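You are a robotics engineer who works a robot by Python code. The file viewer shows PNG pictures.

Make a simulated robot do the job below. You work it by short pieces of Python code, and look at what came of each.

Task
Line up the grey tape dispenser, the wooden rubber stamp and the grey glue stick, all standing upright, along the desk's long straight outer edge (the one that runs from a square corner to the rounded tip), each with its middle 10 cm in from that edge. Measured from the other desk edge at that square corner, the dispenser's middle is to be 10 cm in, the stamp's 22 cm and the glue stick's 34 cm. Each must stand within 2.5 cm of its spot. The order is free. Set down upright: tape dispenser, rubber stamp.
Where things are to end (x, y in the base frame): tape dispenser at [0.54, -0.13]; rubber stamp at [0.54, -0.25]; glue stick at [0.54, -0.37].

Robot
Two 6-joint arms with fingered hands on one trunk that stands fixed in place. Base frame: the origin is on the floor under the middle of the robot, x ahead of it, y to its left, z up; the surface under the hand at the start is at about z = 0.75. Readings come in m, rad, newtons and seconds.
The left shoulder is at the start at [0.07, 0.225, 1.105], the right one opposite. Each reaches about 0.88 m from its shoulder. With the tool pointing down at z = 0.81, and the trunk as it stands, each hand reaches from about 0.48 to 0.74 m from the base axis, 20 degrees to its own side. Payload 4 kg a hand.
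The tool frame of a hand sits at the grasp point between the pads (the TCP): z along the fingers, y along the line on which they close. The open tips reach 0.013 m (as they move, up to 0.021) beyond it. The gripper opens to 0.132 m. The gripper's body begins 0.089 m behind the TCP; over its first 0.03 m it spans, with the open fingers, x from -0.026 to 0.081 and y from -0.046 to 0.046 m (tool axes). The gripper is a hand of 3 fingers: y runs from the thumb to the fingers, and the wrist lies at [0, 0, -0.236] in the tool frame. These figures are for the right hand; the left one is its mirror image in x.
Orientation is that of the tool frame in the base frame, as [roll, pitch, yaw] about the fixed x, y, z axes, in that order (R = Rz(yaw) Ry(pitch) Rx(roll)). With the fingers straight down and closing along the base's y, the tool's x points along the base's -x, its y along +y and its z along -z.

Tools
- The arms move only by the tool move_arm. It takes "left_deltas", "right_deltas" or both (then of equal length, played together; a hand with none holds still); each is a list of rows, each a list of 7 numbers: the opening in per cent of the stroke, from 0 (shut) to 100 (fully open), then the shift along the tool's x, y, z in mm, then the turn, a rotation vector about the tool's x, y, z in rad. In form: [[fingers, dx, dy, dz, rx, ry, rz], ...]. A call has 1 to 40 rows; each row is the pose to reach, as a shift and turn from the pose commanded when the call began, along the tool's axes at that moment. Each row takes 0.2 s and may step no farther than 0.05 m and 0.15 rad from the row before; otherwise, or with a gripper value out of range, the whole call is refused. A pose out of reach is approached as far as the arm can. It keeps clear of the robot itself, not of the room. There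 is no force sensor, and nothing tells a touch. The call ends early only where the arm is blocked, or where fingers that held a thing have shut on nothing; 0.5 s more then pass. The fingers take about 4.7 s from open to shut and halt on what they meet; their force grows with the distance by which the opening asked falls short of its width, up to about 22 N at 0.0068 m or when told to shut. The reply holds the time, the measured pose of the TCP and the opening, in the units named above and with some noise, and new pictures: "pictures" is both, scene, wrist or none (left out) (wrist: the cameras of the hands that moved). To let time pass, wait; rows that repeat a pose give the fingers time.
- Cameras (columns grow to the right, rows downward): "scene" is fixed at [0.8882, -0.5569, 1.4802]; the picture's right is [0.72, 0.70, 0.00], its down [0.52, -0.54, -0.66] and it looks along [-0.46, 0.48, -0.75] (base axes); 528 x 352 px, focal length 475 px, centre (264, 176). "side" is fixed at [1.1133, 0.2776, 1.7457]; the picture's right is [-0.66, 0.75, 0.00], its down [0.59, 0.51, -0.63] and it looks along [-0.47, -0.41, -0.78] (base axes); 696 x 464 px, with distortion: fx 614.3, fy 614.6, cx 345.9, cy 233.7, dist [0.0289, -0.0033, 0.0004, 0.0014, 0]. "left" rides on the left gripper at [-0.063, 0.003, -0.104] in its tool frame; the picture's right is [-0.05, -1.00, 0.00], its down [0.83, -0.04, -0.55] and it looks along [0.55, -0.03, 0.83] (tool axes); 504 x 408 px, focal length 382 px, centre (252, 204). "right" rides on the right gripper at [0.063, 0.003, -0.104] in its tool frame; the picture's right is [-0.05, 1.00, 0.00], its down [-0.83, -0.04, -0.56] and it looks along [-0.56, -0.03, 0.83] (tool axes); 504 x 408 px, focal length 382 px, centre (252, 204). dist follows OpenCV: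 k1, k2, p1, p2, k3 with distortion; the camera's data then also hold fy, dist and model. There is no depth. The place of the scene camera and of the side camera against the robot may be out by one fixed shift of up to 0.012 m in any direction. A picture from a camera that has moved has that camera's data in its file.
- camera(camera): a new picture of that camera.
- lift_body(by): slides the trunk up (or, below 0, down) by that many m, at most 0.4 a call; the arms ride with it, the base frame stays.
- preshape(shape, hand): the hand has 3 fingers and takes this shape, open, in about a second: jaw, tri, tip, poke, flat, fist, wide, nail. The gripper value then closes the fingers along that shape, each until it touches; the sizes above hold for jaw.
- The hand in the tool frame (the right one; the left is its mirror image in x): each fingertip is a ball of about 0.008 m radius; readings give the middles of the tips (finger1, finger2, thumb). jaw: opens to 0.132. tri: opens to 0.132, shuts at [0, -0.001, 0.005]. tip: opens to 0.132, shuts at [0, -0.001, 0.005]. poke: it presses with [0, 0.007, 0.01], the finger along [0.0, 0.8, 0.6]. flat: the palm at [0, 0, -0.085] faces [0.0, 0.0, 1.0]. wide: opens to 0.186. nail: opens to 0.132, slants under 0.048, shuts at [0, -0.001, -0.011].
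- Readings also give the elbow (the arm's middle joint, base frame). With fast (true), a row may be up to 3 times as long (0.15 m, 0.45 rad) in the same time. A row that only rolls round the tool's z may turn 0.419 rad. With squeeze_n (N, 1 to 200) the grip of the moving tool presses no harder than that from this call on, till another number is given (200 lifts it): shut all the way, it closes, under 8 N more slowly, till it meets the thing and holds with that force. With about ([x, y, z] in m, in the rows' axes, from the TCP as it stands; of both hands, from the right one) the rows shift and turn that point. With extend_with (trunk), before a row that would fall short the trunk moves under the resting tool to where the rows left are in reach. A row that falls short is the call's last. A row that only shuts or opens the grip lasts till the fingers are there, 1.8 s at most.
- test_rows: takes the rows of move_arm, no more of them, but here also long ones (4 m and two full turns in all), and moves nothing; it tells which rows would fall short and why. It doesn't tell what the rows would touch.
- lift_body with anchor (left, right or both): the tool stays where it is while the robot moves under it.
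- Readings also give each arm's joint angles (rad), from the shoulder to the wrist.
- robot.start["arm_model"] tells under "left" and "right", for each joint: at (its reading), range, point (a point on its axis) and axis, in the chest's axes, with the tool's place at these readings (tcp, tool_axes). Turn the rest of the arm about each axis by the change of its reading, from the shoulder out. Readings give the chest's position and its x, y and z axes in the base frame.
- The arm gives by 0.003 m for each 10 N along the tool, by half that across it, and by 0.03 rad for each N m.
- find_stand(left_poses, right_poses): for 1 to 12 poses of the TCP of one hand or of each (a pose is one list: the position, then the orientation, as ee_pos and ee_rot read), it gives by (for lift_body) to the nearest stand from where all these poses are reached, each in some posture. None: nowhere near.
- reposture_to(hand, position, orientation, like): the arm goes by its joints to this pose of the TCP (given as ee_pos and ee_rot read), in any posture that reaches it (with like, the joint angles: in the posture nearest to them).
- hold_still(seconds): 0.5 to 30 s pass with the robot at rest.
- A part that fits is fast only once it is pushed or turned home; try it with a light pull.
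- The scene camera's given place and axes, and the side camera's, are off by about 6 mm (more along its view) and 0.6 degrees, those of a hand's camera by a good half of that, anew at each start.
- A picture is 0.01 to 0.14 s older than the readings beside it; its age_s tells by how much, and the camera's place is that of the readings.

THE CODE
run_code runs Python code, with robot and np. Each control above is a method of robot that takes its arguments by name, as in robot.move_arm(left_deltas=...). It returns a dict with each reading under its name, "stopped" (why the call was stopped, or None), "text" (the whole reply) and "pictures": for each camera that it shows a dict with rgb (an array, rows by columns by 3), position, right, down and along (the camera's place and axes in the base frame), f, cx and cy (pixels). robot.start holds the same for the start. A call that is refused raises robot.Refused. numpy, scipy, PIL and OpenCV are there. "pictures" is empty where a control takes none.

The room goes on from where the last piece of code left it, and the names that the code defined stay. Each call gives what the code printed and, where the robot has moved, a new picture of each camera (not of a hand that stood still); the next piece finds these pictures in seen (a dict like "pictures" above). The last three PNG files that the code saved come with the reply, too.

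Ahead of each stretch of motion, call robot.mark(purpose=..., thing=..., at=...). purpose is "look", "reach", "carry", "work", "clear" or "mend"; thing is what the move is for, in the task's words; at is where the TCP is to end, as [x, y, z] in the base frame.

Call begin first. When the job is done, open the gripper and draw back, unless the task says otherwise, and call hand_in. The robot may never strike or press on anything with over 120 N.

Request:
begin()

```text
The code runs in /workdir/runs/start0.
time: 0.0
left_ee_pos: [0.6252, 0.0587, 0.9846]
left_ee_rot: [-3.127, -0.022, -3.107]
left_finger_gap: 0.1318
left_shape: jaw
left_fingertips: [[-0.0115, 0.0742, 0.004], [0.0122, 0.0741, 0.0053], [0.0006, -0.0752, 0.0043]]
left_joint angles: [2.386, -0.339, 0.0, 1.121, 0.276, -1.244, 1.752]
left_elbow: [0.3, 0.1176, 1.3057]
right_ee_pos: [0.4444, -0.4316, 0.9175]
right_ee_rot: [-3.13, 0.015, -3.136]
right_finger_gap: 0.1318
right_shape: jaw
right_fingertips: [[0.0125, 0.0738, 0.0053], [-0.0125, 0.0743, 0.0047], [-0.0004, -0.075, 0.0046]]
right_joint angles: [2.981, 1.066, 0.0, 1.953, 1.965, 1.211, 1.925]
right_elbow: [0.1247, -0.5078, 1.2518]
trunk travel left (down, up): [-0.638, 0.202]
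chest position: [0.0215, 0.0002, 1.1054]
chest axes: [[0.9998, -0.0003, -0.0191], [0.0003, 1.0, 0.0001], [0.0191, -0.0001, 0.9998]]
at 0 s; pictures: scene, right, left, side
```

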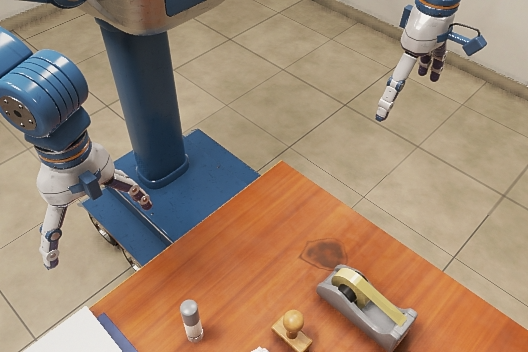

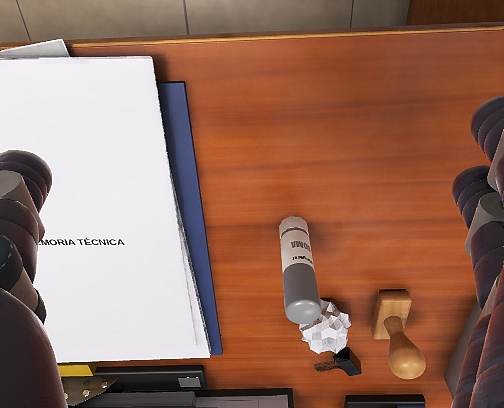

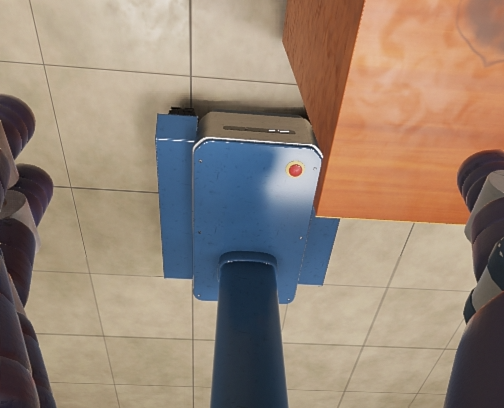

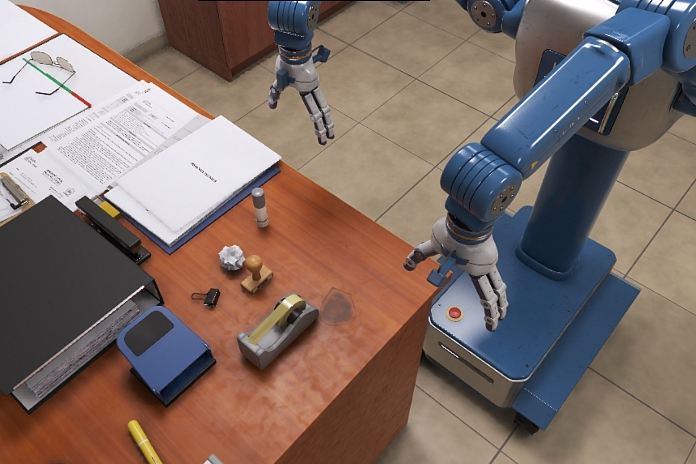

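```python
from PIL import Image
import cv2, json
S=robot.start
print(S.keys())
for k,p in S['pictures'].items():
    print(k,{a:(b if a!='rgb' else b.shape) for a,b in p.items()})
print(S['arm_model'])
def crop(p,box,s,name):
    im=Image.fromarray(p['rgb']).crop(box); im=im.resize((im.width*s,im.height*s),Image.BICUBIC); im.save(name)
P=S['pictures']
crop(P['scene'],(160,220,440,352),4,'a.png')
crop(P['side'],(190,170,370,380),5,'b.png')
crop(P['right'],(250,190,504,408),4,'c.png')
```

```text
dict_keys(['stopped', 'text', 'time', 'left_ee_pos', 'left_ee_rot', 'left_finger_gap', 'left_shape', 'left_fingertips', 'left_joint angles', 'left_elbow', 'right_ee_pos', 'right_ee_rot', 'right_finger_gap', 'right_shape', 'right_fingertips', 'right_joint angles', 'right_elbow', 'trunk travel left (down, up)', 'chest position', 'chest axes', 'pictures', 'arm_model'])
scene {'position': array([ 0.8882, -0.5569,  1.4802]), 'right': array([0.7183, 0.6957, 0.    ]), 'down': array([ 0.5214, -0.5383, -0.6621]), 'along': array([-0.4606,  0.4756, -0.7494]), 'f': 474.8, 'cx': 264.0, 'cy': 176.0, 'age_s': 0.118, 'rgb': (352, 528, 3)}
right {'position': array([ 0.3809, -0.4279,  1.0193]), 'right': array([ 0.0461,  0.9989, -0.0074]), 'down': array([ 0.8223, -0.0337,  0.5681]), 'along': array([ 0.5672, -0.0323, -0.8229]), 'f': 382.3, 'cx': 252.0, 'cy': 204.0, 'age_s': 0.035, 'rgb': (408, 504, 3)}
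left {'position': array([0.6901, 0.0668, 1.0865]), 'right': array([ 0.086 , -0.9962,  0.0138]), 'down': array([-0.8173, -0.0626,  0.5728]), 'along': array([-0.5698, -0.0606, -0.8195]), 'f': 382.3, 'cx': 252.0, 'cy': 204.0, 'age_s': 0.037, 'rgb': (408, 504, 3)}
side {'position': array([1.1133, 0.2776, 1.7457]), 'right': array([-0.6565,  0.7543,  0.    ]), 'down': array([ 0.5863,  0.5103, -0.6292]), 'along': array([-0.4746, -0.4131, -0.7773]), 'f': 614.3, 'cx': 345.9, 'cy': 233.7, 'fy': 614.6, 'dist': array([ 0.0289, -0.0033,  0.0004,  0.0014,  0.    ]), 'model': 'radial', 'age_s': 0.073, 'rgb': (464, 696, 3)}
{'left': {'at': [2.38534, -0.33894, 0.0, 1.12102, 0.27629, -1.24512, 1.75318], 'range': [[-1.15192, 2.96706], [-0.40143, 2.56563], [0.0, 0.0], [0.03491, 2.51327], [-2.86234, 2.86234], [-2.00713, 2.00713], [-3.00197, 3.00197]], 'point': [[0.0489, 0.1551, 0.0014], [0.0489, 0.2251, 0.0014], [0.1102, 0.1929, 0.0689], [0.2756, 0.1178, 0.2064], [0.3787, 0.0941, 0.2034], [0.5822, 0.0629, 0.1383], [0.5831, 0.062, 0.0833]], 'axis': [[0.0, -1.0, 0.0001], [-0.7404, 0.0, 0.6721], [0.0, 0.0, 0.0], [0.2235, 0.9431, 0.2462], [-0.9424, 0.1446, 0.3017], [-0.1471, -0.989, 0.0143], [-0.0167, 0.017, 0.9997]], 'slides': [False, False, False, False, False, False, False], 'tcp': [0.5861, 0.0589, -0.098], 'tool_axes': [[-0.9993, -0.0349, -0.0161], [-0.0346, 0.9992, -0.0176], [0.0167, -0.017, -0.9997]]}, 'right': {'at': [2.9812, 1.06657, 0.0, 1.95215, 1.96576, 1.21073, 1.9244], 'range': [[-1.15192, 2.96706], [-0.40143, 2.56563], [0.0, 0.0], [0.03491, 2.51327], [-2.86234, 2.86234], [-2.00713, 2.00713], [-3.00197, 3.00197]], 'point': [[0.0489, -0.1549, 0.0014], [0.0489, -0.2249, 0.0014], [0.0555, -0.3097, 0.0477], [0.1005, -0.5074, 0.1514], [0.2042, -0.4986, 0.1318], [0.3971, -0.4283, 0.0652],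 [0.4, -0.4288, 0.0103]], 'axis': [[0.0, -1.0, 0.0001], [0.99, 0.0, -0.1408], [0.0, 0.0, 0.0], [0.1233, 0.4831, 0.8668], [0.8936, 0.3259, -0.3087], [-0.351, 0.936, -0.0278], [0.053, -0.0098, -0.9985]], 'slides': [False, False, False, False, False, False, False], 'tcp': [0.4096, -0.4306, -0.1708], 'tool_axes': [[-0.9986, -0.0061, -0.0529], [-0.0056, 0.9999, -0.0101], [0.053, -0.0098, -0.9985]]}}
at 0 s; pictures: a.png, b.png, c.png
```

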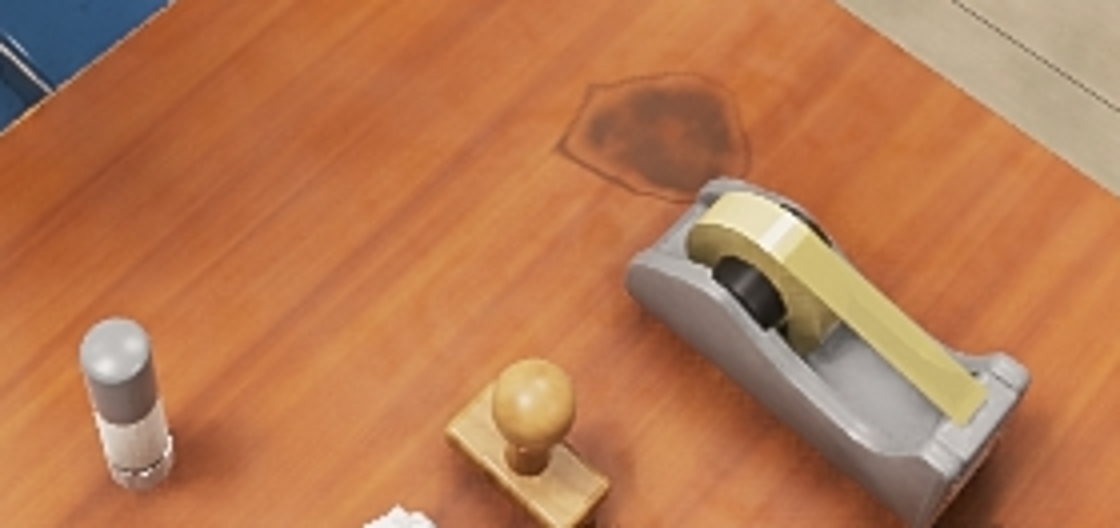

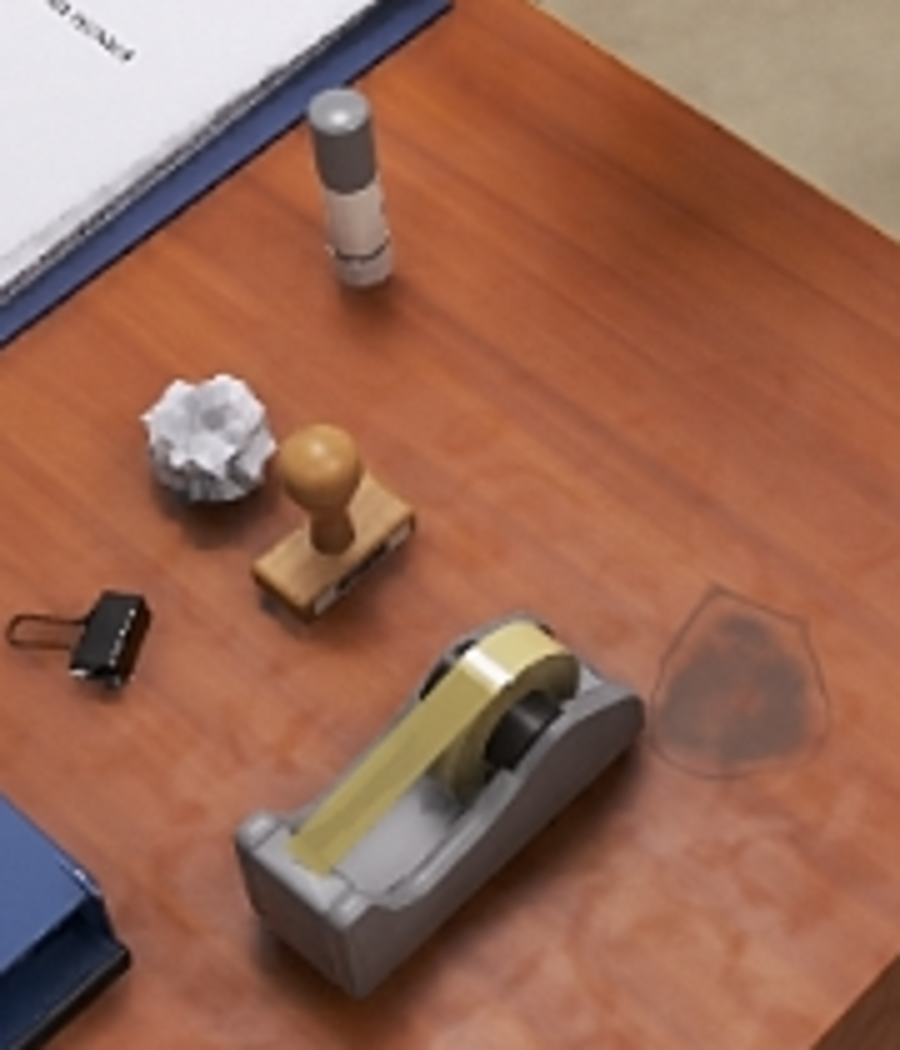

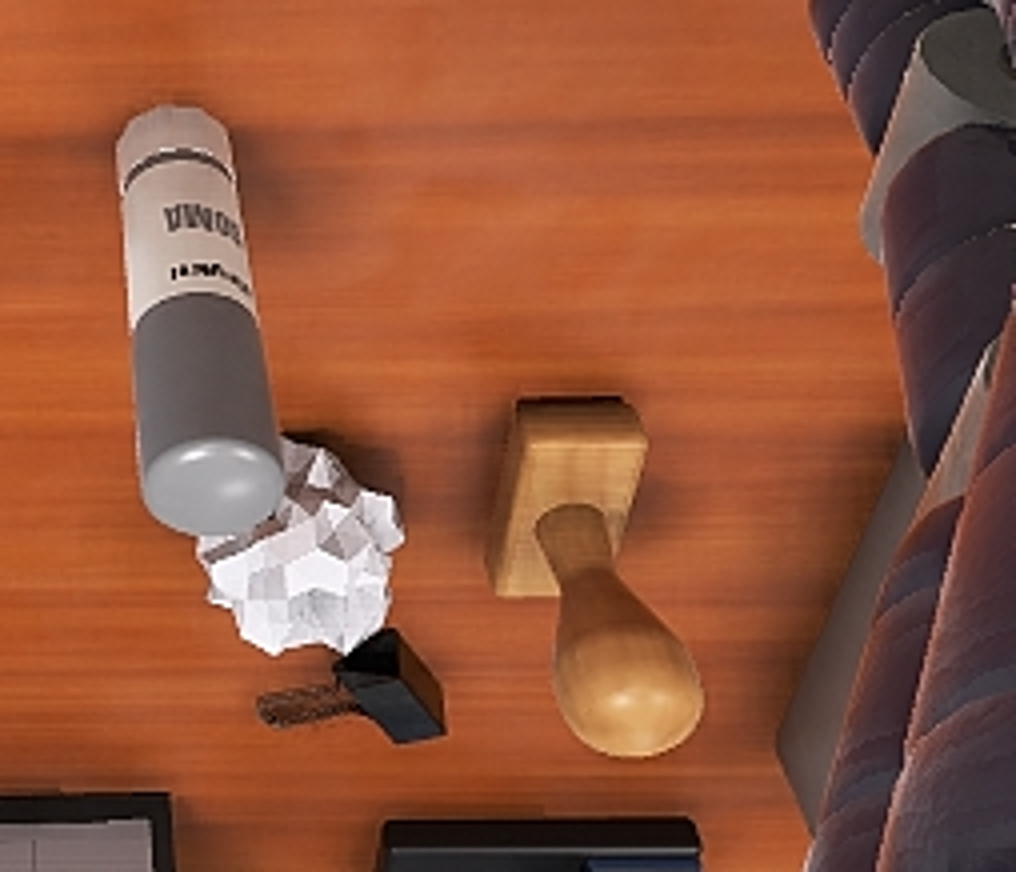

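```python
def ray(p,u,v):
    fx=p['f']; fy=p.get('fy',fx)
    if 'dist' in p:
        K=np.array([[fx,0,p['cx']],[0,fy,p['cy']],[0,0,1]])
        x,y=cv2.undistortPoints(np.array([[[u,v]]],float),K,np.array(p['dist'])).ravel()
    else: x=(u-p['cx'])/fx; y=(v-p['cy'])/fy
    d=np.array(p['along'])+x*np.array(p['right'])+y*np.array(p['down'])
    return np.array(p['position']),d/np.linalg.norm(d)
def onz(p,u,v,z):
    o,d=ray(p,u,v); return o+d*(z-o[2])/d[2]
def tri(obs):
    A=np.zeros((3,3));b=np.zeros(3);R=[ray(*o) for o in obs]
    for o,d in R:
        M=np.eye(3)-np.outer(d,d);A+=M;b+=M@o
    X=np.linalg.solve(A,b)
    return X.round(4),[round(float(np.linalg.norm(np.cross(X-o,d))),4) for o,d in R]
def proj(p,X):
    d=np.array(X)-p['position']; x=d@p['right']/(d@p['along']); y=d@p['down']/(d@p['along'])
    if 'dist' in p:
        k1,k2,p1,p2,k3=p['dist']; r=x*x+y*y; s=1+k1*r+k2*r*r
        x,y=x*s+2*p1*x*y+p2*(r+2*x*x), y*s+p1*(r+2*y*y)+2*p2*x*y
    return np.array([p['cx']+p['f']*x,p['cy']+p.get('fy',p['f'])*y])
sc,sd,rc,lc=P['scene'],P['side'],P['right'],P['left']
A=lambda x,y:(sc,160+x/4,220+y/4)
B=lambda x,y:(sd,190+x/5,170+y/5)
C=lambda x,y:(rc,250+x/4,190+y/4)
print('corner',tri([(sc,281,161),(lc,316,216)]), onz(sc,281,161,.75),onz(lc,316,216,.75))
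print('edge', onz(rc,100,39,.75),onz(rc,480,24,.75),onz(sc,92,306,.75),onz(sd,300,172,.75),onz(sd,400,238,.75))
print('edge2', onz(sc,527,329,.75),onz(lc,362,0,.75),onz(sd,420,310,.75),onz(sd,290,450,.75))
print('glue top',tri([A(116,348),B(340,110),C(213,487)]),tri([A(116,348),B(340,110)]))
print('glue bot',tri([A(140,463),B(362,268),C(173,152)]),[onz(*o,.75) for o in [A(140,463),B(362,268),C(173,152)]])
print('stamp knob',tri([A(533,402),B(320,466),C(628,690)]),tri([A(533,402),B(320,466)]))
print('stamp top corners')
print(tri([A(447,430),C(520,440)]))
print(tri([B(415,512),C(646,438)]))
print(tri([A(610,483),B(308,598)]))
print(tri([B(253,566),C(498,596)]))
print('tape end',tri([A(957,425),B(290,850)]),tri([A(988,391),B(326,873)]))
print('tape hi',tri([A(775,228),B(488,668)]))
print('disp corners', onz(*B(358,996),.75),onz(*B(642,735),.75),onz(*B(262,915),.75), onz(*A(635,305),.75),onz(*A(915,530),.75))
print(tri([A(1015,365),B(345,910)]),tri([A(945,460),B(252,828)]))
print(tri([A(715,185),B(635,700)]),tri([A(640,262),B(525,615)]))
```

```text
corner (array([ 0.4338, -0.0329,  0.7401]), [0.0036, 0.0036]) [ 0.43578225 -0.03816475  0.75      ] [ 0.44545131 -0.02976004  0.75      ]
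edge [ 0.42994057 -0.53280142  0.75      ] [ 0.43194783 -0.28540213  0.75      ] [ 0.43466986 -0.49712167  0.75      ] [ 0.43792796 -0.44838205  0.75      ] [ 0.44039073 -0.15948426  0.75      ]
edge2 [ 0.96806101 -0.03546858  0.75      ] [ 0.65740579 -0.02739105  0.75      ] [ 0.55337409 -0.02391234  0.75      ] [ 0.90432985 -0.02446673  0.75      ]
glue top (array([ 0.5949, -0.4059,  0.8423]), [0.0026, 0.0012, 0.0026]) (array([ 0.5937, -0.4079,  0.8398]), [0.001, 0.001])
glue bot (array([ 0.5961, -0.4066,  0.7456]), [0.0048, 0.0019, 0.0042]) [array([ 0.59560161, -0.41164933,  0.75      ]), array([ 0.60049518, -0.4027118 ,  0.75      ]), array([ 0.59407395, -0.40282842,  0.75      ])]
stamp knob (array([ 0.7078, -0.304 ,  0.8099]), [0.0031, 0.0017, 0.0029]) (array([ 0.7068, -0.3059,  0.8062]), [0.0012, 0.0012])
stamp top corners
(array([ 0.6769, -0.3195,  0.7627]), [0.0019, 0.0019])
(array([ 0.6795, -0.2875,  0.7623]), [0.0014, 0.0014])
(array([ 0.7357, -0.2921,  0.7604]), [0.0008, 0.0008])
(array([ 0.7393, -0.3158,  0.7635]), [0.0013, 0.0013])
tape end (array([ 0.8245, -0.1987,  0.7973]), [0.0011, 0.0011]) (array([ 0.8247, -0.1809,  0.8012]), [0.0, 0.0])
tape hi (array([ 0.7314, -0.19  ,  0.8155]), [0.0029, 0.0029])
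disp corners [ 0.83541186 -0.16188987  0.75      ] [ 0.69102633 -0.15847436  0.75      ] [ 0.83593506 -0.210904    0.75      ] [ 0.69255393 -0.2228948   0.75      ] [ 0.8309522  -0.22075673  0.75      ]
(array([ 0.8283, -0.1655,  0.8013]), [0.002, 0.002]) (array([ 0.8284, -0.2141,  0.7993]), [0.0005, 0.0005])
(array([ 0.687 , -0.1636,  0.7663]), [0.0014, 0.0014]) (array([ 0.6894, -0.2175,  0.7728]), [0.0016, 0.0016])
at 0 s; pictures: none, as the robot has not moved
```

```python
from scipy.spatial.transform import Rotation as Rot, Slerp
def ony(p,u,v,y):
    o,d=ray(p,u,v); return (o+d*(y-o[1])/d[1]).round(4)
print('side profile (side cam)')
for q in [(345,925),(375,905),(410,905),(450,860),(490,815),(530,765),(570,730),(610,708),(640,700),(643,735),(500,868),(358,996)]: print(q,ony(*B(*q),-0.162))
print('side profile (scene cam)')
for q in [(945,480),(905,465),(865,460),(830,425),(790,378),(750,328),(710,290),(670,272),(635,265),(630,298),(770,410),(905,525)]: print(q,ony(*A(*q),-0.219))
print('ball',tri([B(208,438),C(300,545)]))
print('clip',tri([B(112,640),C(392,685)]))
for nm,X,w in [('glue',[.595,-.405,.835],140/4),('knob',[.708,-.304,.81],148/4),('neck',[.708,-.304,.775],64/4),('ball',[.71,-.36,.77],200/4)]:
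    print(nm,w*((np.array(X)-rc['position'])@rc['along'])/rc['f'])
print('folder',onz(rc,185,82,.75),onz(rc,221,353,.75),onz(rc,152,57,.77),onz(rc,200,358,.77))
def Rt(tilt,yaw=0):
    R0=np.diag([-1.,1,-1])
    return Rot.from_euler('z',yaw,degrees=True).as_matrix()@Rot.from_euler('y',-tilt,degrees=True).as_matrix()@R0
print(Rt(20))
def pose(p,R): return list(map(float,p))+list(map(float,Rot.from_matrix(R).as_euler('xyz')))
for nm,ps,ts in [('glue',[[.596,-.406,.8],[.54,-.37,.8],[.596,-.406,.88],[.54,-.37,.88]],[0]),('stamp',[[.708,-.304,.805],[.708,-.304,.86],[.54,-.25,.805]],[0,5,10,15]),('disp',[[.755,-.189,.77],[.755,-.189,.83],[.535,-.13,.77],[.535,-.13,.83]],[10,15,20,25])]:
    for t in ts:
        r=robot.find_stand(right_poses=[pose(p,Rt(t)) for p in ps]); print(nm,t,r['text'])
crop(sc,(20,120,170,280),6,'a.png')
crop(sd,(250,20,350,160),7,'b.png')
crop(sd,(390,200,530,340),7,'c.png')
```

```text
side profile (side cam)
(345, 925) [ 0.834  -0.162   0.8005]
(375, 905) [ 0.8205 -0.162   0.7955]
(410, 905) [ 0.8063 -0.162   0.7755]
(450, 860) [ 0.7859 -0.162   0.7798]
(490, 815) [ 0.7653 -0.162   0.7842]
(530, 765) [ 0.7441 -0.162   0.7917]
(570, 730) [ 0.7235 -0.162   0.79  ]
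(610, 708) [ 0.703  -0.162   0.7799]
(640, 700) [ 0.6874 -0.162   0.7666]
(643, 735) [ 0.6871 -0.162   0.7413]
(500, 868) [ 0.7642 -0.162   0.7443]
(358, 996) [ 0.8353 -0.162   0.7498]
side profile (scene cam)
(945, 480) [ 0.832  -0.219   0.7966]
(905, 465) [ 0.817  -0.219   0.7853]
(865, 460) [ 0.8028 -0.219   0.7666]
(830, 425) [ 0.7854 -0.219   0.771 ]
(790, 378) [ 0.7643 -0.219   0.7811]
(750, 328) [ 0.7427 -0.219   0.7933]
(710, 290) [ 0.7223 -0.219   0.7973]
(670, 272) [ 0.7034 -0.219   0.7874]
(635, 265) [ 0.6869 -0.219   0.7719]
(630, 298) [ 0.6873 -0.219   0.7437]
(770, 410) [ 0.7606 -0.219   0.7464]
(905, 525) [ 0.8266 -0.219   0.7439]
ball (array([ 0.7107, -0.3714,  0.7678]), [0.0017, 0.0017])
clip (array([ 0.7943, -0.3369,  0.7538]), [0.0014, 0.0014])
glue 0.024934714098875238
knob 0.03423802887784463
neck 0.016011033010724565
ball 0.05095753596651845
folder [ 0.4605726  -0.48069362  0.75      ] [ 0.77706191 -0.48456394  0.75      ] [ 0.43821292 -0.49520833  0.77      ] [ 0.75594283 -0.50429995  0.77      ]
[[-0.93969262  0.          0.34202014]
 [ 0.          1.          0.        ]
 [-0.34202014  0.         -0.93969262]]
glue 0 by: 0.0
stamp 0 by: None
stamp 5 by: None
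stamp 10 by: 0.0
stamp 15 by: 0.0
disp 10 by: None
disp 15 by: None
disp 20 by: None
disp 25 by: None
at 0 s; pictures: scene, side, a.png, b.png, c.png
```

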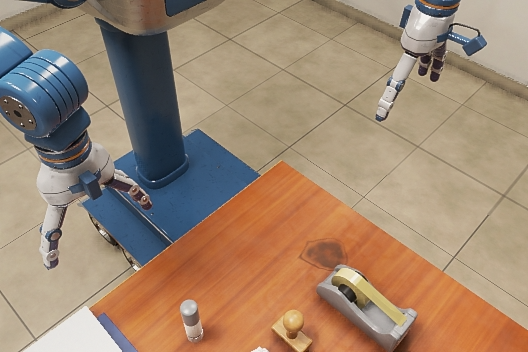

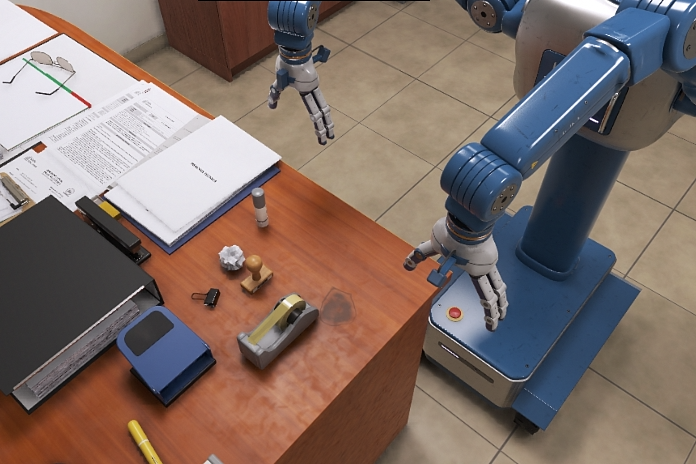

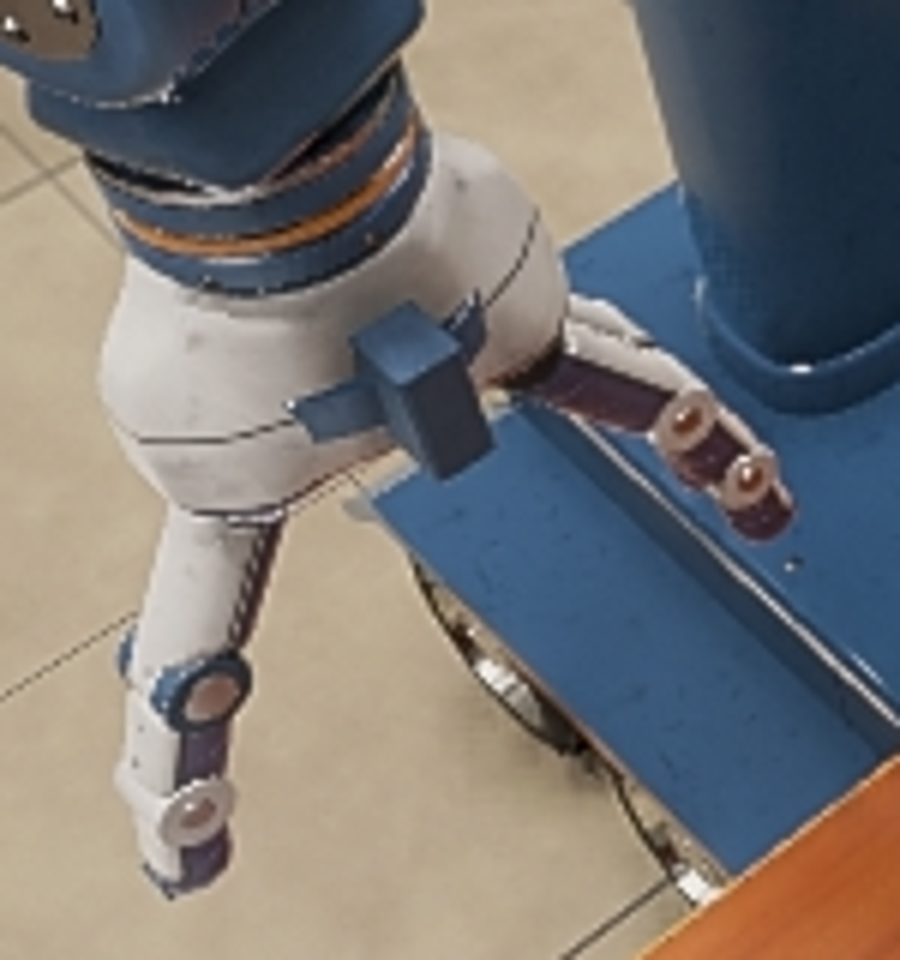

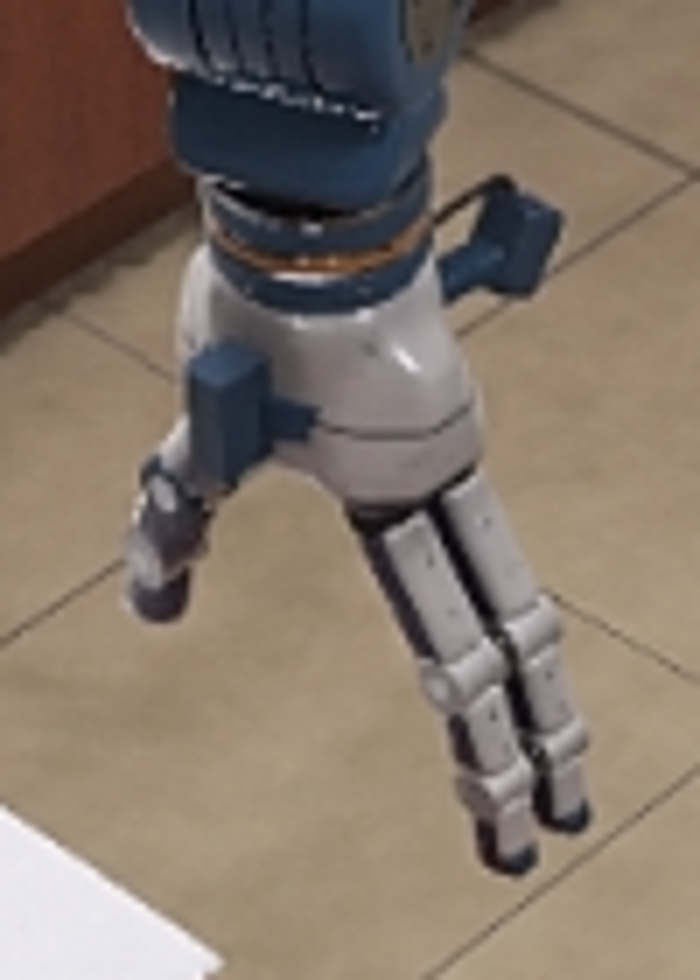

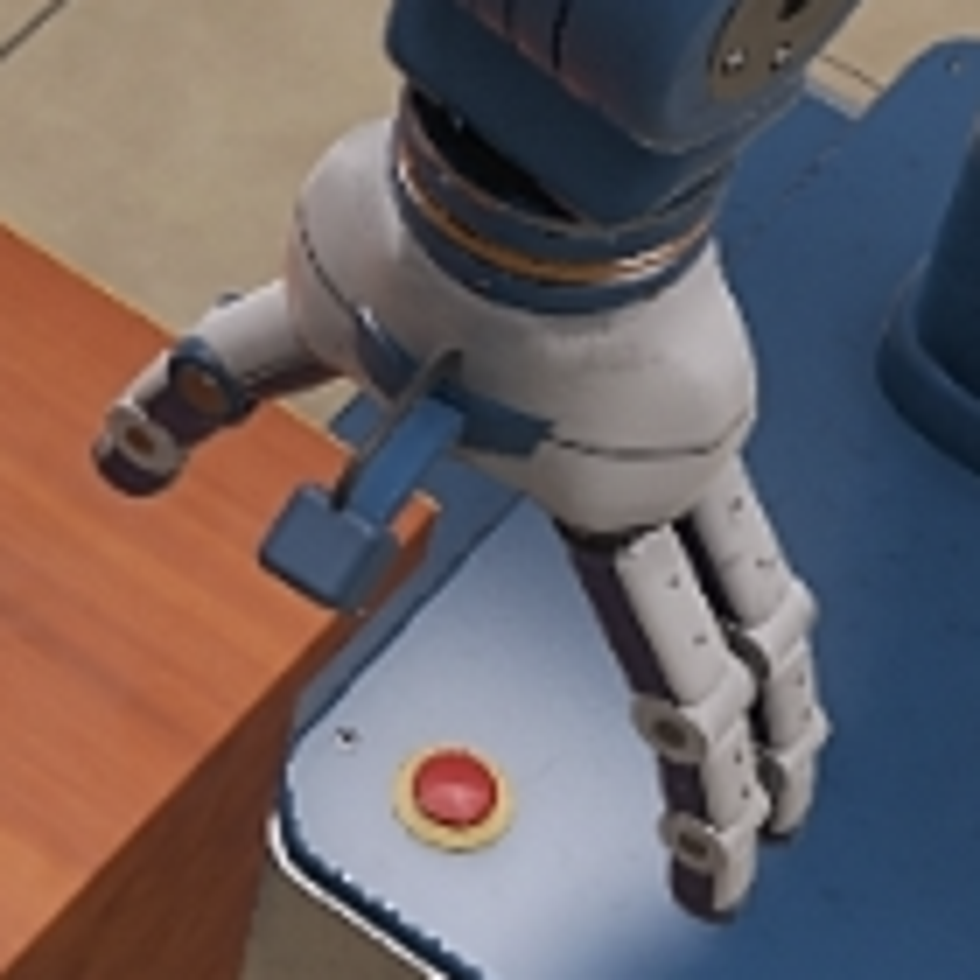

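```python
for t in [10,15,18,20,25,30]:
    out=[]
    for p in [[.755,-.189,.77],[.755,-.189,.80],[.535,-.13,.77],[.535,-.13,.80],[.545,-.135,.77]]:
        out.append(robot.find_stand(right_poses=[pose(p,Rt(t))])['text'])
    print(t,out)
from scipy.optimize import least_squares
M=S['arm_model']['right']
def fk(q,st=S):
    T=np.eye(4); pts=[]
    for i in range(7):
        a=np.array(M['axis'][i]);pt=np.array(M['point'][i])
        pts.append(T[:3,:3]@pt+T[:3,3])
        Ti=np.eye(4);R=Rot.from_rotvec(a*(q[i]-M['at'][i])).as_matrix();Ti[:3,:3]=R;Ti[:3,3]=pt-R@pt
        T=T@Ti
    Cx=np.array(st['chest axes']).T;c=np.array(st['chest position'])
    p=T[:3,:3]@np.array(M['tcp'])+T[:3,3];R=T[:3,:3]@np.array(M['tool_axes']).T
    return c+Cx@p,Cx@R,[c+Cx@x for x in pts]
print(fk(S['right_joint angles']),S['right_ee_pos'],Rot.from_euler('xyz',S['right_ee_rot']).as_matrix())
```

```text
10 ['by: None', 'by: None', 'by: 0.1', 'by: 0.1', 'by: 0.1']
15 ['by: None', 'by: None', 'by: 0.1', 'by: 0.2', 'by: 0.1']
18 ['by: None', 'by: None', 'by: 0.1', 'by: 0.2', 'by: 0.1']
20 ['by: -0.1', 'by: -0.1', 'by: 0.1', 'by: 0.2', 'by: 0.1']
25 ['by: -0.1', 'by: -0.1', 'by: 0.2', 'by: 0.2', 'by: 0.1']
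30 ['by: -0.1', 'by: -0.1', 'by: 0.2', 'by: 0.2', 'by: 0.1']
(array([ 0.42741779, -0.43049234,  0.92669864]), array([[-0.9994301 , -0.00596617,  0.03331066],
       [-0.00630285,  0.9998875 , -0.0108923 ],
       [-0.03320022, -0.01108017, -0.99932179]]), [array([ 0.07037049, -0.15471481,  1.10585024]), array([ 0.07034949, -0.22471481,  1.10584324]), array([ 0.07782402, -0.30949476,  1.15204565]), array([ 0.12477498, -0.50715649,  1.25494746]), array([ 0.22806204, -0.49830994,  1.23330458]), array([ 0.41957147, -0.42793416,  1.16289237]), array([ 0.42138888, -0.42849423,  1.10794742])]) [0.4444, -0.4316, 0.9175] [[-0.99987187 -0.00541837  0.01506303]
 [-0.005592    0.99991814 -0.01150833]
 [-0.01499944 -0.01159109 -0.99982032]]
at 0 s; pictures: scene, side
```

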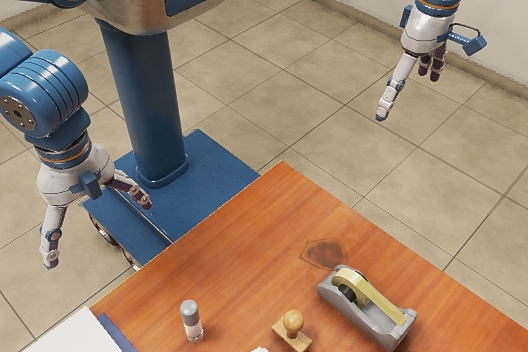

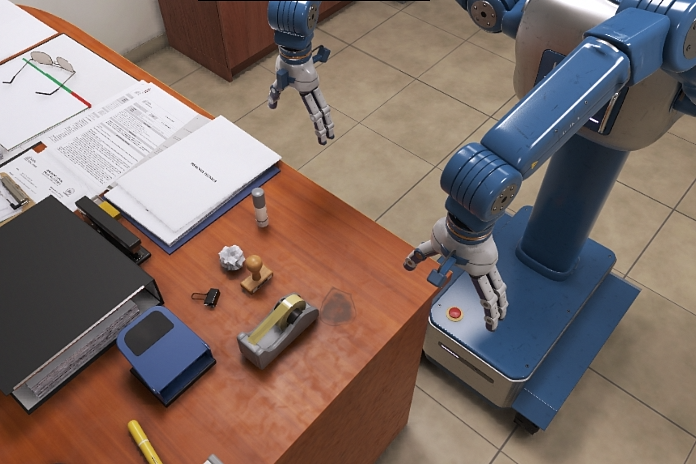

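```python
from PIL import ImageDraw
def Rm(st,h='right'): return Rot.from_euler('xyz',st[h+'_ee_rot']).as_matrix()
def tips(st,h='right'): return [np.array(st[h+'_ee_pos'])+Rm(st,h)@np.array(t) for t in st[h+'_fingertips']]
def over(p,box,s,name,balls=(),lines=()):
    im=Image.fromarray(p['rgb']).crop(box); im=im.resize((im.width*s,im.height*s),Image.BICUBIC); d=ImageDraw.Draw(im)
    f=lambda X:(proj(p,X)-np.array(box[:2]))*s
    for X,r in balls:
        u=f(X); rr=r*p['f']/((np.array(X)-p['position'])@p['along'])*s
        d.ellipse([u[0]-rr,u[1]-rr,u[0]+rr,u[1]+rr],outline=(0,255,0))
    for L in lines: d.line([tuple(f(X)) for X in L],fill=(0,255,255))
    im.save(name)
bl=[(t,.008) for t in tips(S)+tips(S,'left')]
over(sc,(0,0,528,300),3,'a.png',bl)
over(sd,(250,60,530,350),4,'b.png',bl)
cmd_p=np.array(S['right_ee_pos']);cmd_R=Rm(S)
def row(g,p,R):
    return [float(g)]+list(map(float,cmd_R.T@(np.array(p)-cmd_p)*1000))+list(map(float,Rot.from_matrix(cmd_R.T@R).as_rotvec()))
for t in [15,20,25]:
    print(t,robot.test_rows(right_deltas=[row(60,p,Rt(t)) for p in [[.62,-.3,.9],[.73,-.189,.85],[.755,-.189,.77],[.755,-.189,.79],[.65,-.16,.79],[.6,-.14,.79],[.56,-.13,.79],[.535,-.13,.79],[.535,-.13,.77]]])['text'])
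```

```text
15 right hand would fall short: row 1, 2, 3, 4, 5, 6, 7, 8, 9 (row 1: joint 4 at its end (1 is at the shoulder); short by 0.02 m and 0.017 rad; the last pose is in reach with the trunk moved by 0.1 m; with extend_with the robot looks for a place from which the rows are in reach)
right fingertips at the last pose, as now bent (base frame): [[0.525, -0.055, 0.764], [0.548, -0.055, 0.77], [0.537, -0.204, 0.768]]
20 right hand would fall short: row 2, 3, 4, 5, 6, 7, 8, 9 (row 2: joint 4 at its end (1 is at the shoulder); short by 0.163 m and 0.0 rad; the last pose is in reach with the trunk moved by 0.1 m; with extend_with the robot looks for a place from which the rows are in reach)
right fingertips at the last pose, as now bent (base frame): [[0.526, -0.055, 0.763], [0.549, -0.055, 0.772], [0.537, -0.204, 0.768]]
25 right hand would fall short: row 2, 3, 4, 5, 6, 7, 8, 9 (row 2: joint 4 at its end (1 is at the shoulder); short by 0.141 m and 0.0 rad; the last pose is in reach with the trunk moved by 0.15 m; with extend_with the robot looks for a place from which the rows are in reach)
right fingertips at the last pose, as now bent (base frame): [[0.527, -0.055, 0.762], [0.549, -0.055, 0.773], [0.537, -0.204, 0.768]]
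at 0 s; pictures: scene, side, a.png, b.png
```

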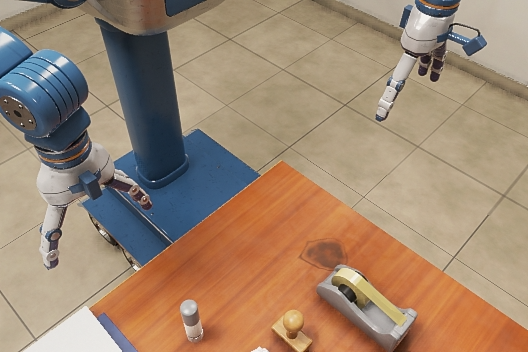

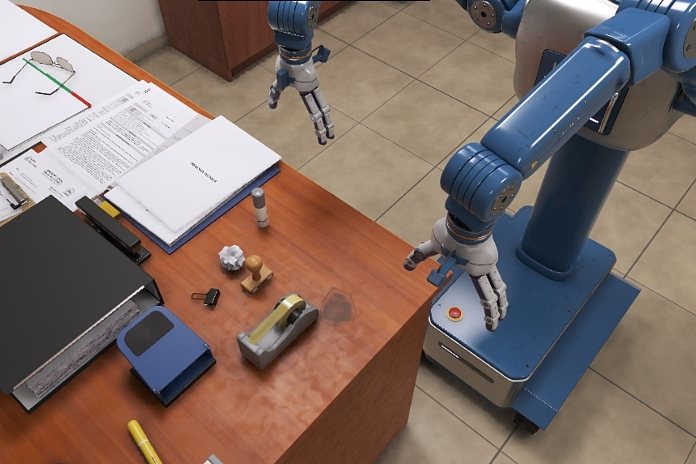

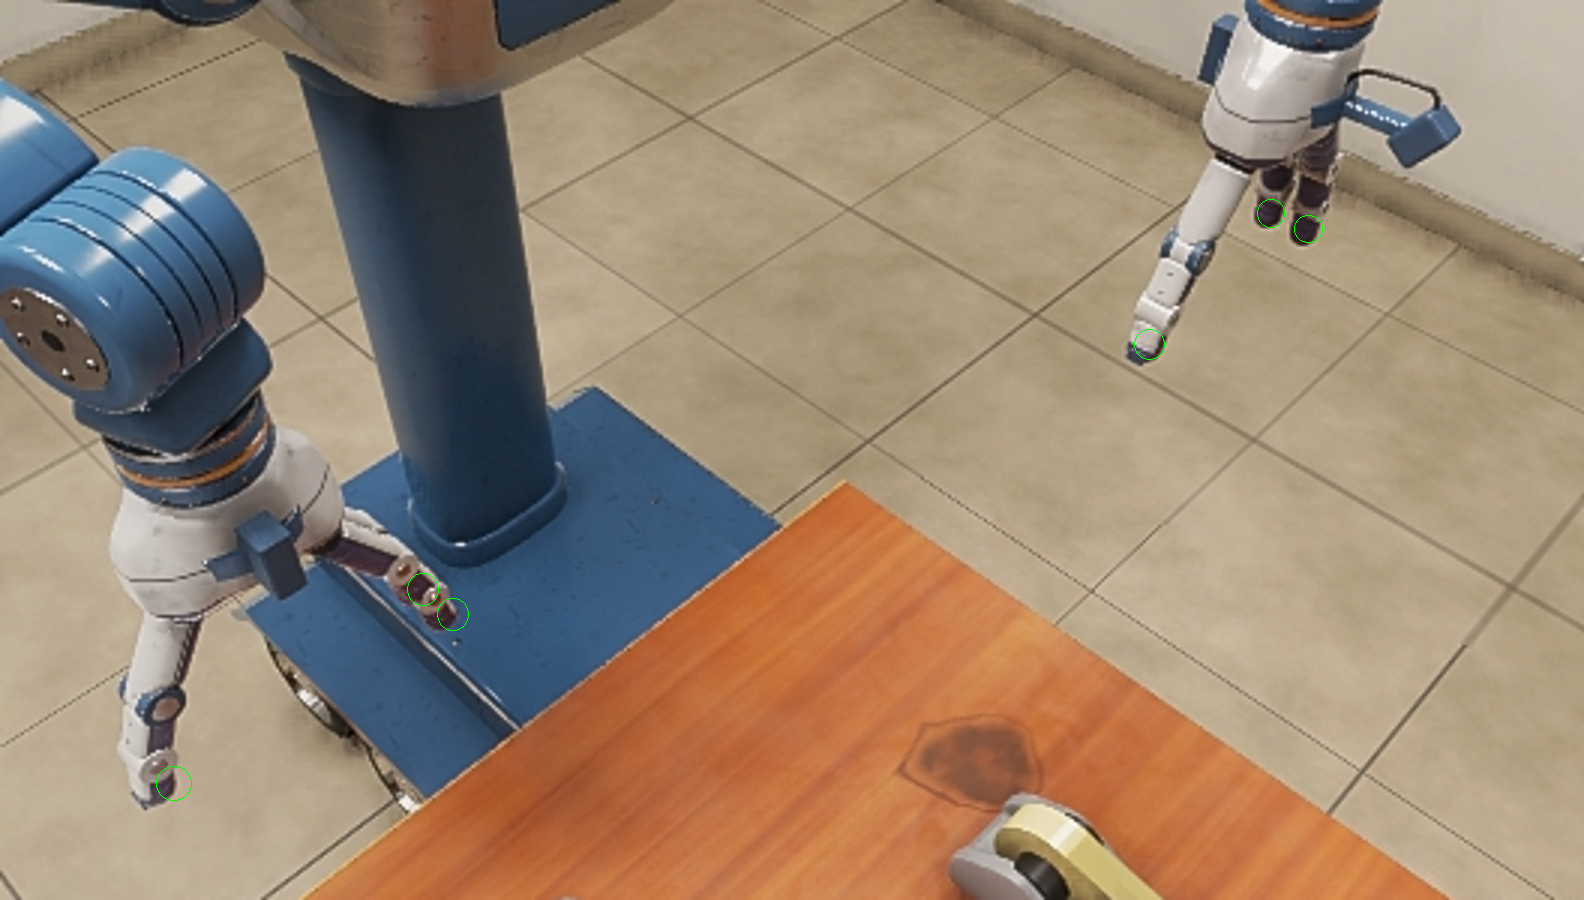

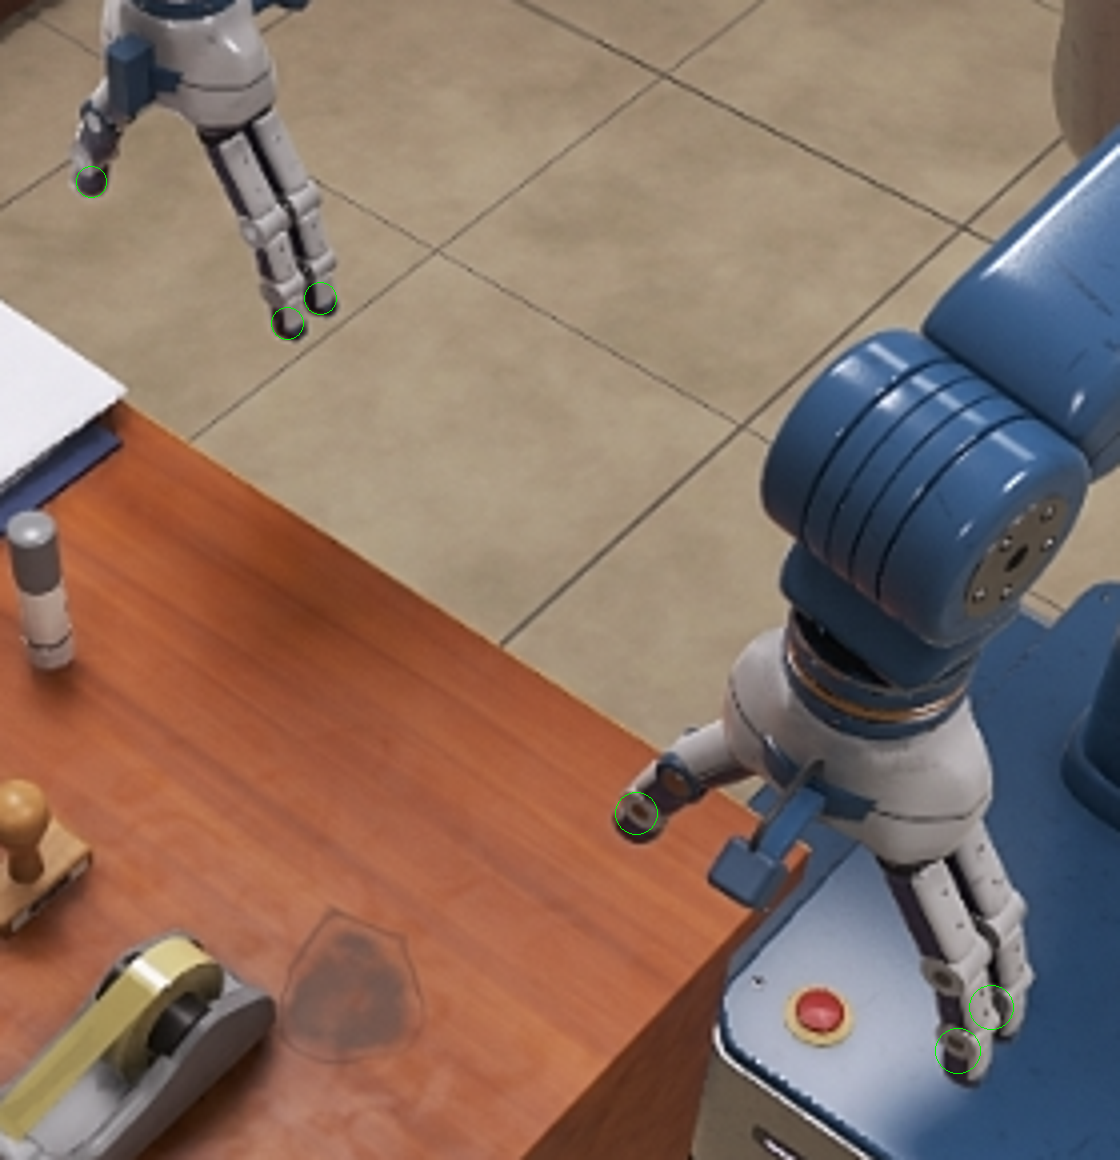

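```python
Rfix=Rot.from_euler('y',0.0185).as_matrix()
AX=np.array(M['axis']);PT=np.array(M['point']);AT=np.array(M['at']);RG=np.array(M['range'])
Cx0=np.array(S['chest axes']).T;c0=np.array(S['chest position'])
def rod(a,t):
    K=np.array([[0,-a[2],a[1]],[a[2],0,-a[0]],[-a[1],a[0],0]]); return np.eye(3)+np.sin(t)*K+(1-np.cos(t))*K@K
IDX=[0,1,3,4,5,6]
def fk6(q,dz=0):
    R=np.eye(3);t=np.zeros(3);pts=[]
    for qi,i in zip(q,IDX):
        pts.append(R@PT[i]+t)
        Ri=rod(AX[i]/np.linalg.norm(AX[i]),qi-AT[i]); t=t+R@(PT[i]-Ri@PT[i]); R=R@Ri
    W=lambda x:Rfix@(c0+Cx0@(x+[0,0,dz]))
    return W(R@np.array(M['tcp'])+t),Rfix@Cx0@R@np.array(M['tool_axes']).T,[W(x) for x in pts]
LO=RG[IDX,0];HI=RG[IDX,1]
def ik(p,R,q0,dz=0):
    def f(q):
        a,b,_=fk6(q,dz); return np.r_[a-p,0.3*Rot.from_matrix(b@R.T).as_rotvec()]
    r=least_squares(f,q0,method='lm',max_nfev=200); return r.x,np.linalg.norm(r.fun)
def allik(p,R,dz=0,n=25):
    rng=np.random.default_rng(0);sols=[]
    for k in range(n):
        q,e=ik(np.array(p),R,rng.uniform(LO,HI),dz); q=(q+np.pi)%(2*np.pi)-np.pi
        if q[0]<-2:q[0]+=2*np.pi
        if e<1e-4 and q[2]>0 and not any(np.abs(q-s).max()<.02 for s in sols): sols.append(q)
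    return sols
def marg(q): return np.minimum(q-LO,HI-q).min()
for nm,p,R in [('glue',[.596,-.406,.8],Rt(0)),('glueP',[.54,-.37,.8],Rt(0)),('stamp',[.708,-.304,.805],Rt(10)),('stampP',[.54,-.25,.805],Rt(10)),('disp',[.755,-.189,.77],Rt(20)),('dispP',[.535,-.13,.77],Rt(20))]:
    print(nm)
    for q in allik(p,R): print('  ',q.round(2),round(marg(q),2),fk6(q)[2][2].round(2))
```

```text
glue
   [2.16 0.44 1.33 2.82 0.8  1.43] 0.05 [ 0.35 -0.36  1.24]
   [3.89 2.7  1.33 0.37 2.08 1.45] -0.92 [ 0.31 -0.36  0.91]
   [ 2.16  0.44  1.33 -0.33 -0.8  -1.71] 0.81 [ 0.35 -0.36  1.24]
glueP
   [2.31 0.46 1.66 2.63 0.65 1.63] 0.23 [ 0.33 -0.37  1.27]
   [3.71 2.68 1.66 0.49 2.19 1.62] -0.74 [ 0.27 -0.37  0.87]
   [ 2.31  0.46  1.66 -0.51 -0.65 -1.51] 0.65 [ 0.33 -0.37  1.27]
stamp
   [ 1.99  0.16  1.04 -0.05 -0.76 -1.69] 0.56 [ 0.4  -0.27  1.2 ]
   [1.99 0.16 1.04 3.09 0.76 1.46] -0.23 [ 0.4  -0.27  1.2 ]
   [ 4.1   2.99  1.04 -3.03 -1.8  -1.65] -1.13 [ 0.37 -0.27  0.94]
stampP
   [2.38 0.1  1.93 2.91 0.27 1.71] -0.05 [ 0.34 -0.26  1.31]
   [3.61 3.04 1.93 0.13 2.2  1.62] -0.65 [ 0.26 -0.26  0.83]
   [ 2.38  0.1   1.93 -0.23 -0.27 -1.43] 0.51 [ 0.34 -0.26  1.31]
   [ 3.61  3.04  1.93 -3.02 -2.2  -1.53] -0.65 [ 0.26 -0.26  0.83]
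disp
   [ 1.88 -0.07  0.96 -0.01 -0.55 -1.5 ] 0.33 [ 0.41 -0.2   1.17]
   [ 1.88 -0.07  0.96  3.13  0.55  1.65] -0.27 [ 0.41 -0.2   1.17]
   [ 4.06 -3.07  0.96 -0.06  1.52  1.61] -2.67 [ 0.36 -0.2   0.93]
dispP
   [ 2.34 -0.46  2.02 -1.11  0.19 -0.03] -0.06 [ 0.32 -0.08  1.28]
   [ 3.38 -2.68  2.02  2.66 -1.85 -1.77] -2.28 [ 0.18 -0.08  0.83]
   [ 3.38 -2.68  2.02 -0.48  1.85  1.37] -2.28 [ 0.18 -0.08  0.83]
   [ 2.34 -0.46  2.02  2.03 -0.19  3.11] -0.11 [ 0.32 -0.08  1.28]
at 0 s; pictures: none, as the robot has not moved
```

```python
Fl=np.diag([-1.,-1,1])
def RT(t,yaw=0): return Rt(t,yaw)@Fl
q0=np.array(S['right_joint angles'])[IDX]
qg,e=ik(np.array([.596,-.406,.885]),RT(0),np.array([2.16,.44,1.33,-.33,-.8,1.43]));print(qg,e)
a=fk6(q0)[0];b=fk6(qg)[0]
for s in np.linspace(0,1,11):
    p=fk6(q0+(qg-q0)*s)[0]; u=np.clip((p-a)@(b-a)/((b-a)@(b-a)),0,1); print(round(s,1),p.round(3),round(np.linalg.norm(p-a-u*(b-a)),3))
for t in [12,15,18,22]:
    for dz in [0,.05,.1]:
        q1,e1=ik(np.array([.755,-.189,.77]),RT(t),np.array([1.9,0,1,0,-.6,1.6]),dz)
        q2,e2=ik(np.array([.535,-.13,.77]),RT(t),np.array([2.1,-.3,1.9,.6,-.4,1.2]),dz)
        q3,e3=ik(np.array([.535,-.13,.85]),RT(t),np.array([2.1,-.3,1.9,.6,-.4,1.2]),dz)
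        print(t,dz,q1.round(2),round(e1,4),q2.round(2),q3.round(2))
```

```text
[ 2.34241312  0.4444066   1.35034615 -0.36837888 -0.95581924  1.45518936] 3.0327325710323486e-16
0.0 [ 0.444 -0.43   0.919] 0.0
0.1 [ 0.514 -0.481  0.929] 0.066
0.2 [ 0.579 -0.514  0.956] 0.121
0.3 [ 0.636 -0.521  0.988] 0.16
0.4 [ 0.682 -0.503  1.014] 0.183
0.5 [ 0.711 -0.466  1.022] 0.189
0.6 [ 0.72  -0.423  1.01 ] 0.177
0.7 [ 0.709 -0.387  0.98 ] 0.149
0.8 [ 0.68  -0.37   0.941] 0.107
0.9 [ 0.639 -0.377  0.905] 0.056
1.0 [ 0.596 -0.406  0.885] 0.0
12 0 [ 1.75 -0.06  0.66 -0.   -0.86  1.63] 0.0 [ 2.32 -0.4   1.91  0.93 -0.24  1.01] [ 2.54 -0.42  1.96  0.76 -0.42  1.18]
12 0.05 [ 1.61 -0.06  0.54 -0.01 -0.85  1.64] 0.0 [ 2.17 -0.37  1.85  1.11 -0.15  0.81] [ 2.41 -0.41  1.94  0.88 -0.3   1.06]
12 0.1 [ 1.36 -0.06  0.19 -0.03 -0.94  1.64] 0.0019 [ 2.02 -0.34  1.77  1.53 -0.07  0.37] [ 2.26 -0.39  1.9   1.04 -0.2   0.9 ]
15 0 [ 1.81 -0.06  0.79 -0.   -0.74  1.64] 0.0 [ 2.33 -0.42  1.95  1.27 -0.2   0.68] [ 2.56 -0.45  2.    0.93 -0.36  1.03]
15 0.05 [ 1.68 -0.06  0.7  -0.02 -0.71  1.64] 0.0 [ 2.17 -0.39  1.89  1.75 -0.12  0.19] [ 2.42 -0.44  1.98  1.14 -0.26  0.83]
15 0.1 [ 1.51 -0.06  0.5  -0.03 -0.72  1.65] 0.0 [ 2.02 -0.35  1.81  2.54 -0.1  -0.62] [ 2.27 -0.41  1.94  1.48 -0.17  0.48]
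18 0 [ 1.85 -0.07  0.9  -0.01 -0.62  1.64] 0.0 [ 2.33 -0.44  1.99  1.73 -0.18  0.25] [ 2.58 -0.48  2.05  1.15 -0.32  0.83]
18 0.05 [ 1.73 -0.06  0.81 -0.02 -0.58  1.65] 0.0 [ 2.18 -0.41  1.93  2.36 -0.15 -0.4 ] [ 2.43 -0.47  2.03  1.48 -0.23  0.51]
18 0.1 [ 1.58 -0.06  0.66 -0.04 -0.58  1.66] 0.0 [ 2.02 -0.37  1.85 -0.24  0.17  2.17] [ 2.28 -0.44  1.98  2.   -0.17 -0.02]
22 0 [ 1.9  -0.07  1.02 -0.01 -0.48  1.65] 0.0 [ 2.34 -0.48  2.04  2.28 -0.22 -0.27] [ 2.59 -0.53  2.1   1.51 -0.3   0.51]
22 0.05 [ 1.77 -0.07  0.94 -0.03 -0.44  1.66] 0.0 [ 2.18 -0.44  1.98 -0.37  0.24  2.36] [ 2.44 -0.51  2.08  1.97 -0.24  0.05]
22 0.1 [ 1.63 -0.06  0.81 -0.05 -0.42  1.68] 0.0 [ 2.01 -0.39  1.89 -0.05  0.28  2.01] [ 2.28 -0.47  2.03 -0.64  0.23  2.65]
at 0 s; pictures: none, as the robot has not moved
```

```python
tp=np.array([.596,-.405,.89])
robot.mark(purpose='reach',thing='grey glue stick',at=[.596,-.405,.805])
like=[2.35,.44,0,1.35,-.37,-.96,1.455]
st=robot.reposture_to(hand='right',position=tp.tolist(),orientation=pose(tp,RT(0))[3:],like=like)
print(st['text'])
cmd_p=tp.copy();cmd_R=RT(0)
```

```text
time: 4.2
left_ee_pos: [0.6252, 0.0586, 0.985]
left_ee_rot: [-3.127, -0.023, -3.104]
left_finger_gap: 0.1318
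left_shape: jaw
left_fingertips: [[-0.0115, 0.0742, 0.004], [0.0122, 0.0741, 0.0053], [0.0006, -0.0752, 0.0043]]
left_joint angles: [2.382, -0.339, 0.0, 1.115, 0.274, -1.248, 1.758]
left_elbow: [0.3, 0.1176, 1.3057]
right_ee_pos: [0.597, -0.4054, 0.8899]
right_ee_rot: [-3.14, 0.002, 0.004]
right_finger_gap: 0.1319
right_shape: jaw
right_fingertips: [[0.0125, 0.0738, 0.0053], [-0.0125, 0.0743, 0.0047], [-0.0004, -0.075, 0.0046]]
right_joint angles: [2.353, 0.44, 0.0, 1.347, -0.365, -0.97, 1.452]
right_elbow: [0.2974, -0.3623, 1.2894]
trunk travel left (down, up): [-0.638, 0.202]
chest position: [0.021, 0.0002, 1.1054]
chest axes: [[0.9998, -0.0003, -0.0191], [0.0003, 1.0, 0.0001], [0.0191, -0.0001, 0.9998]]
at 4 s; pictures: scene, right, side
```

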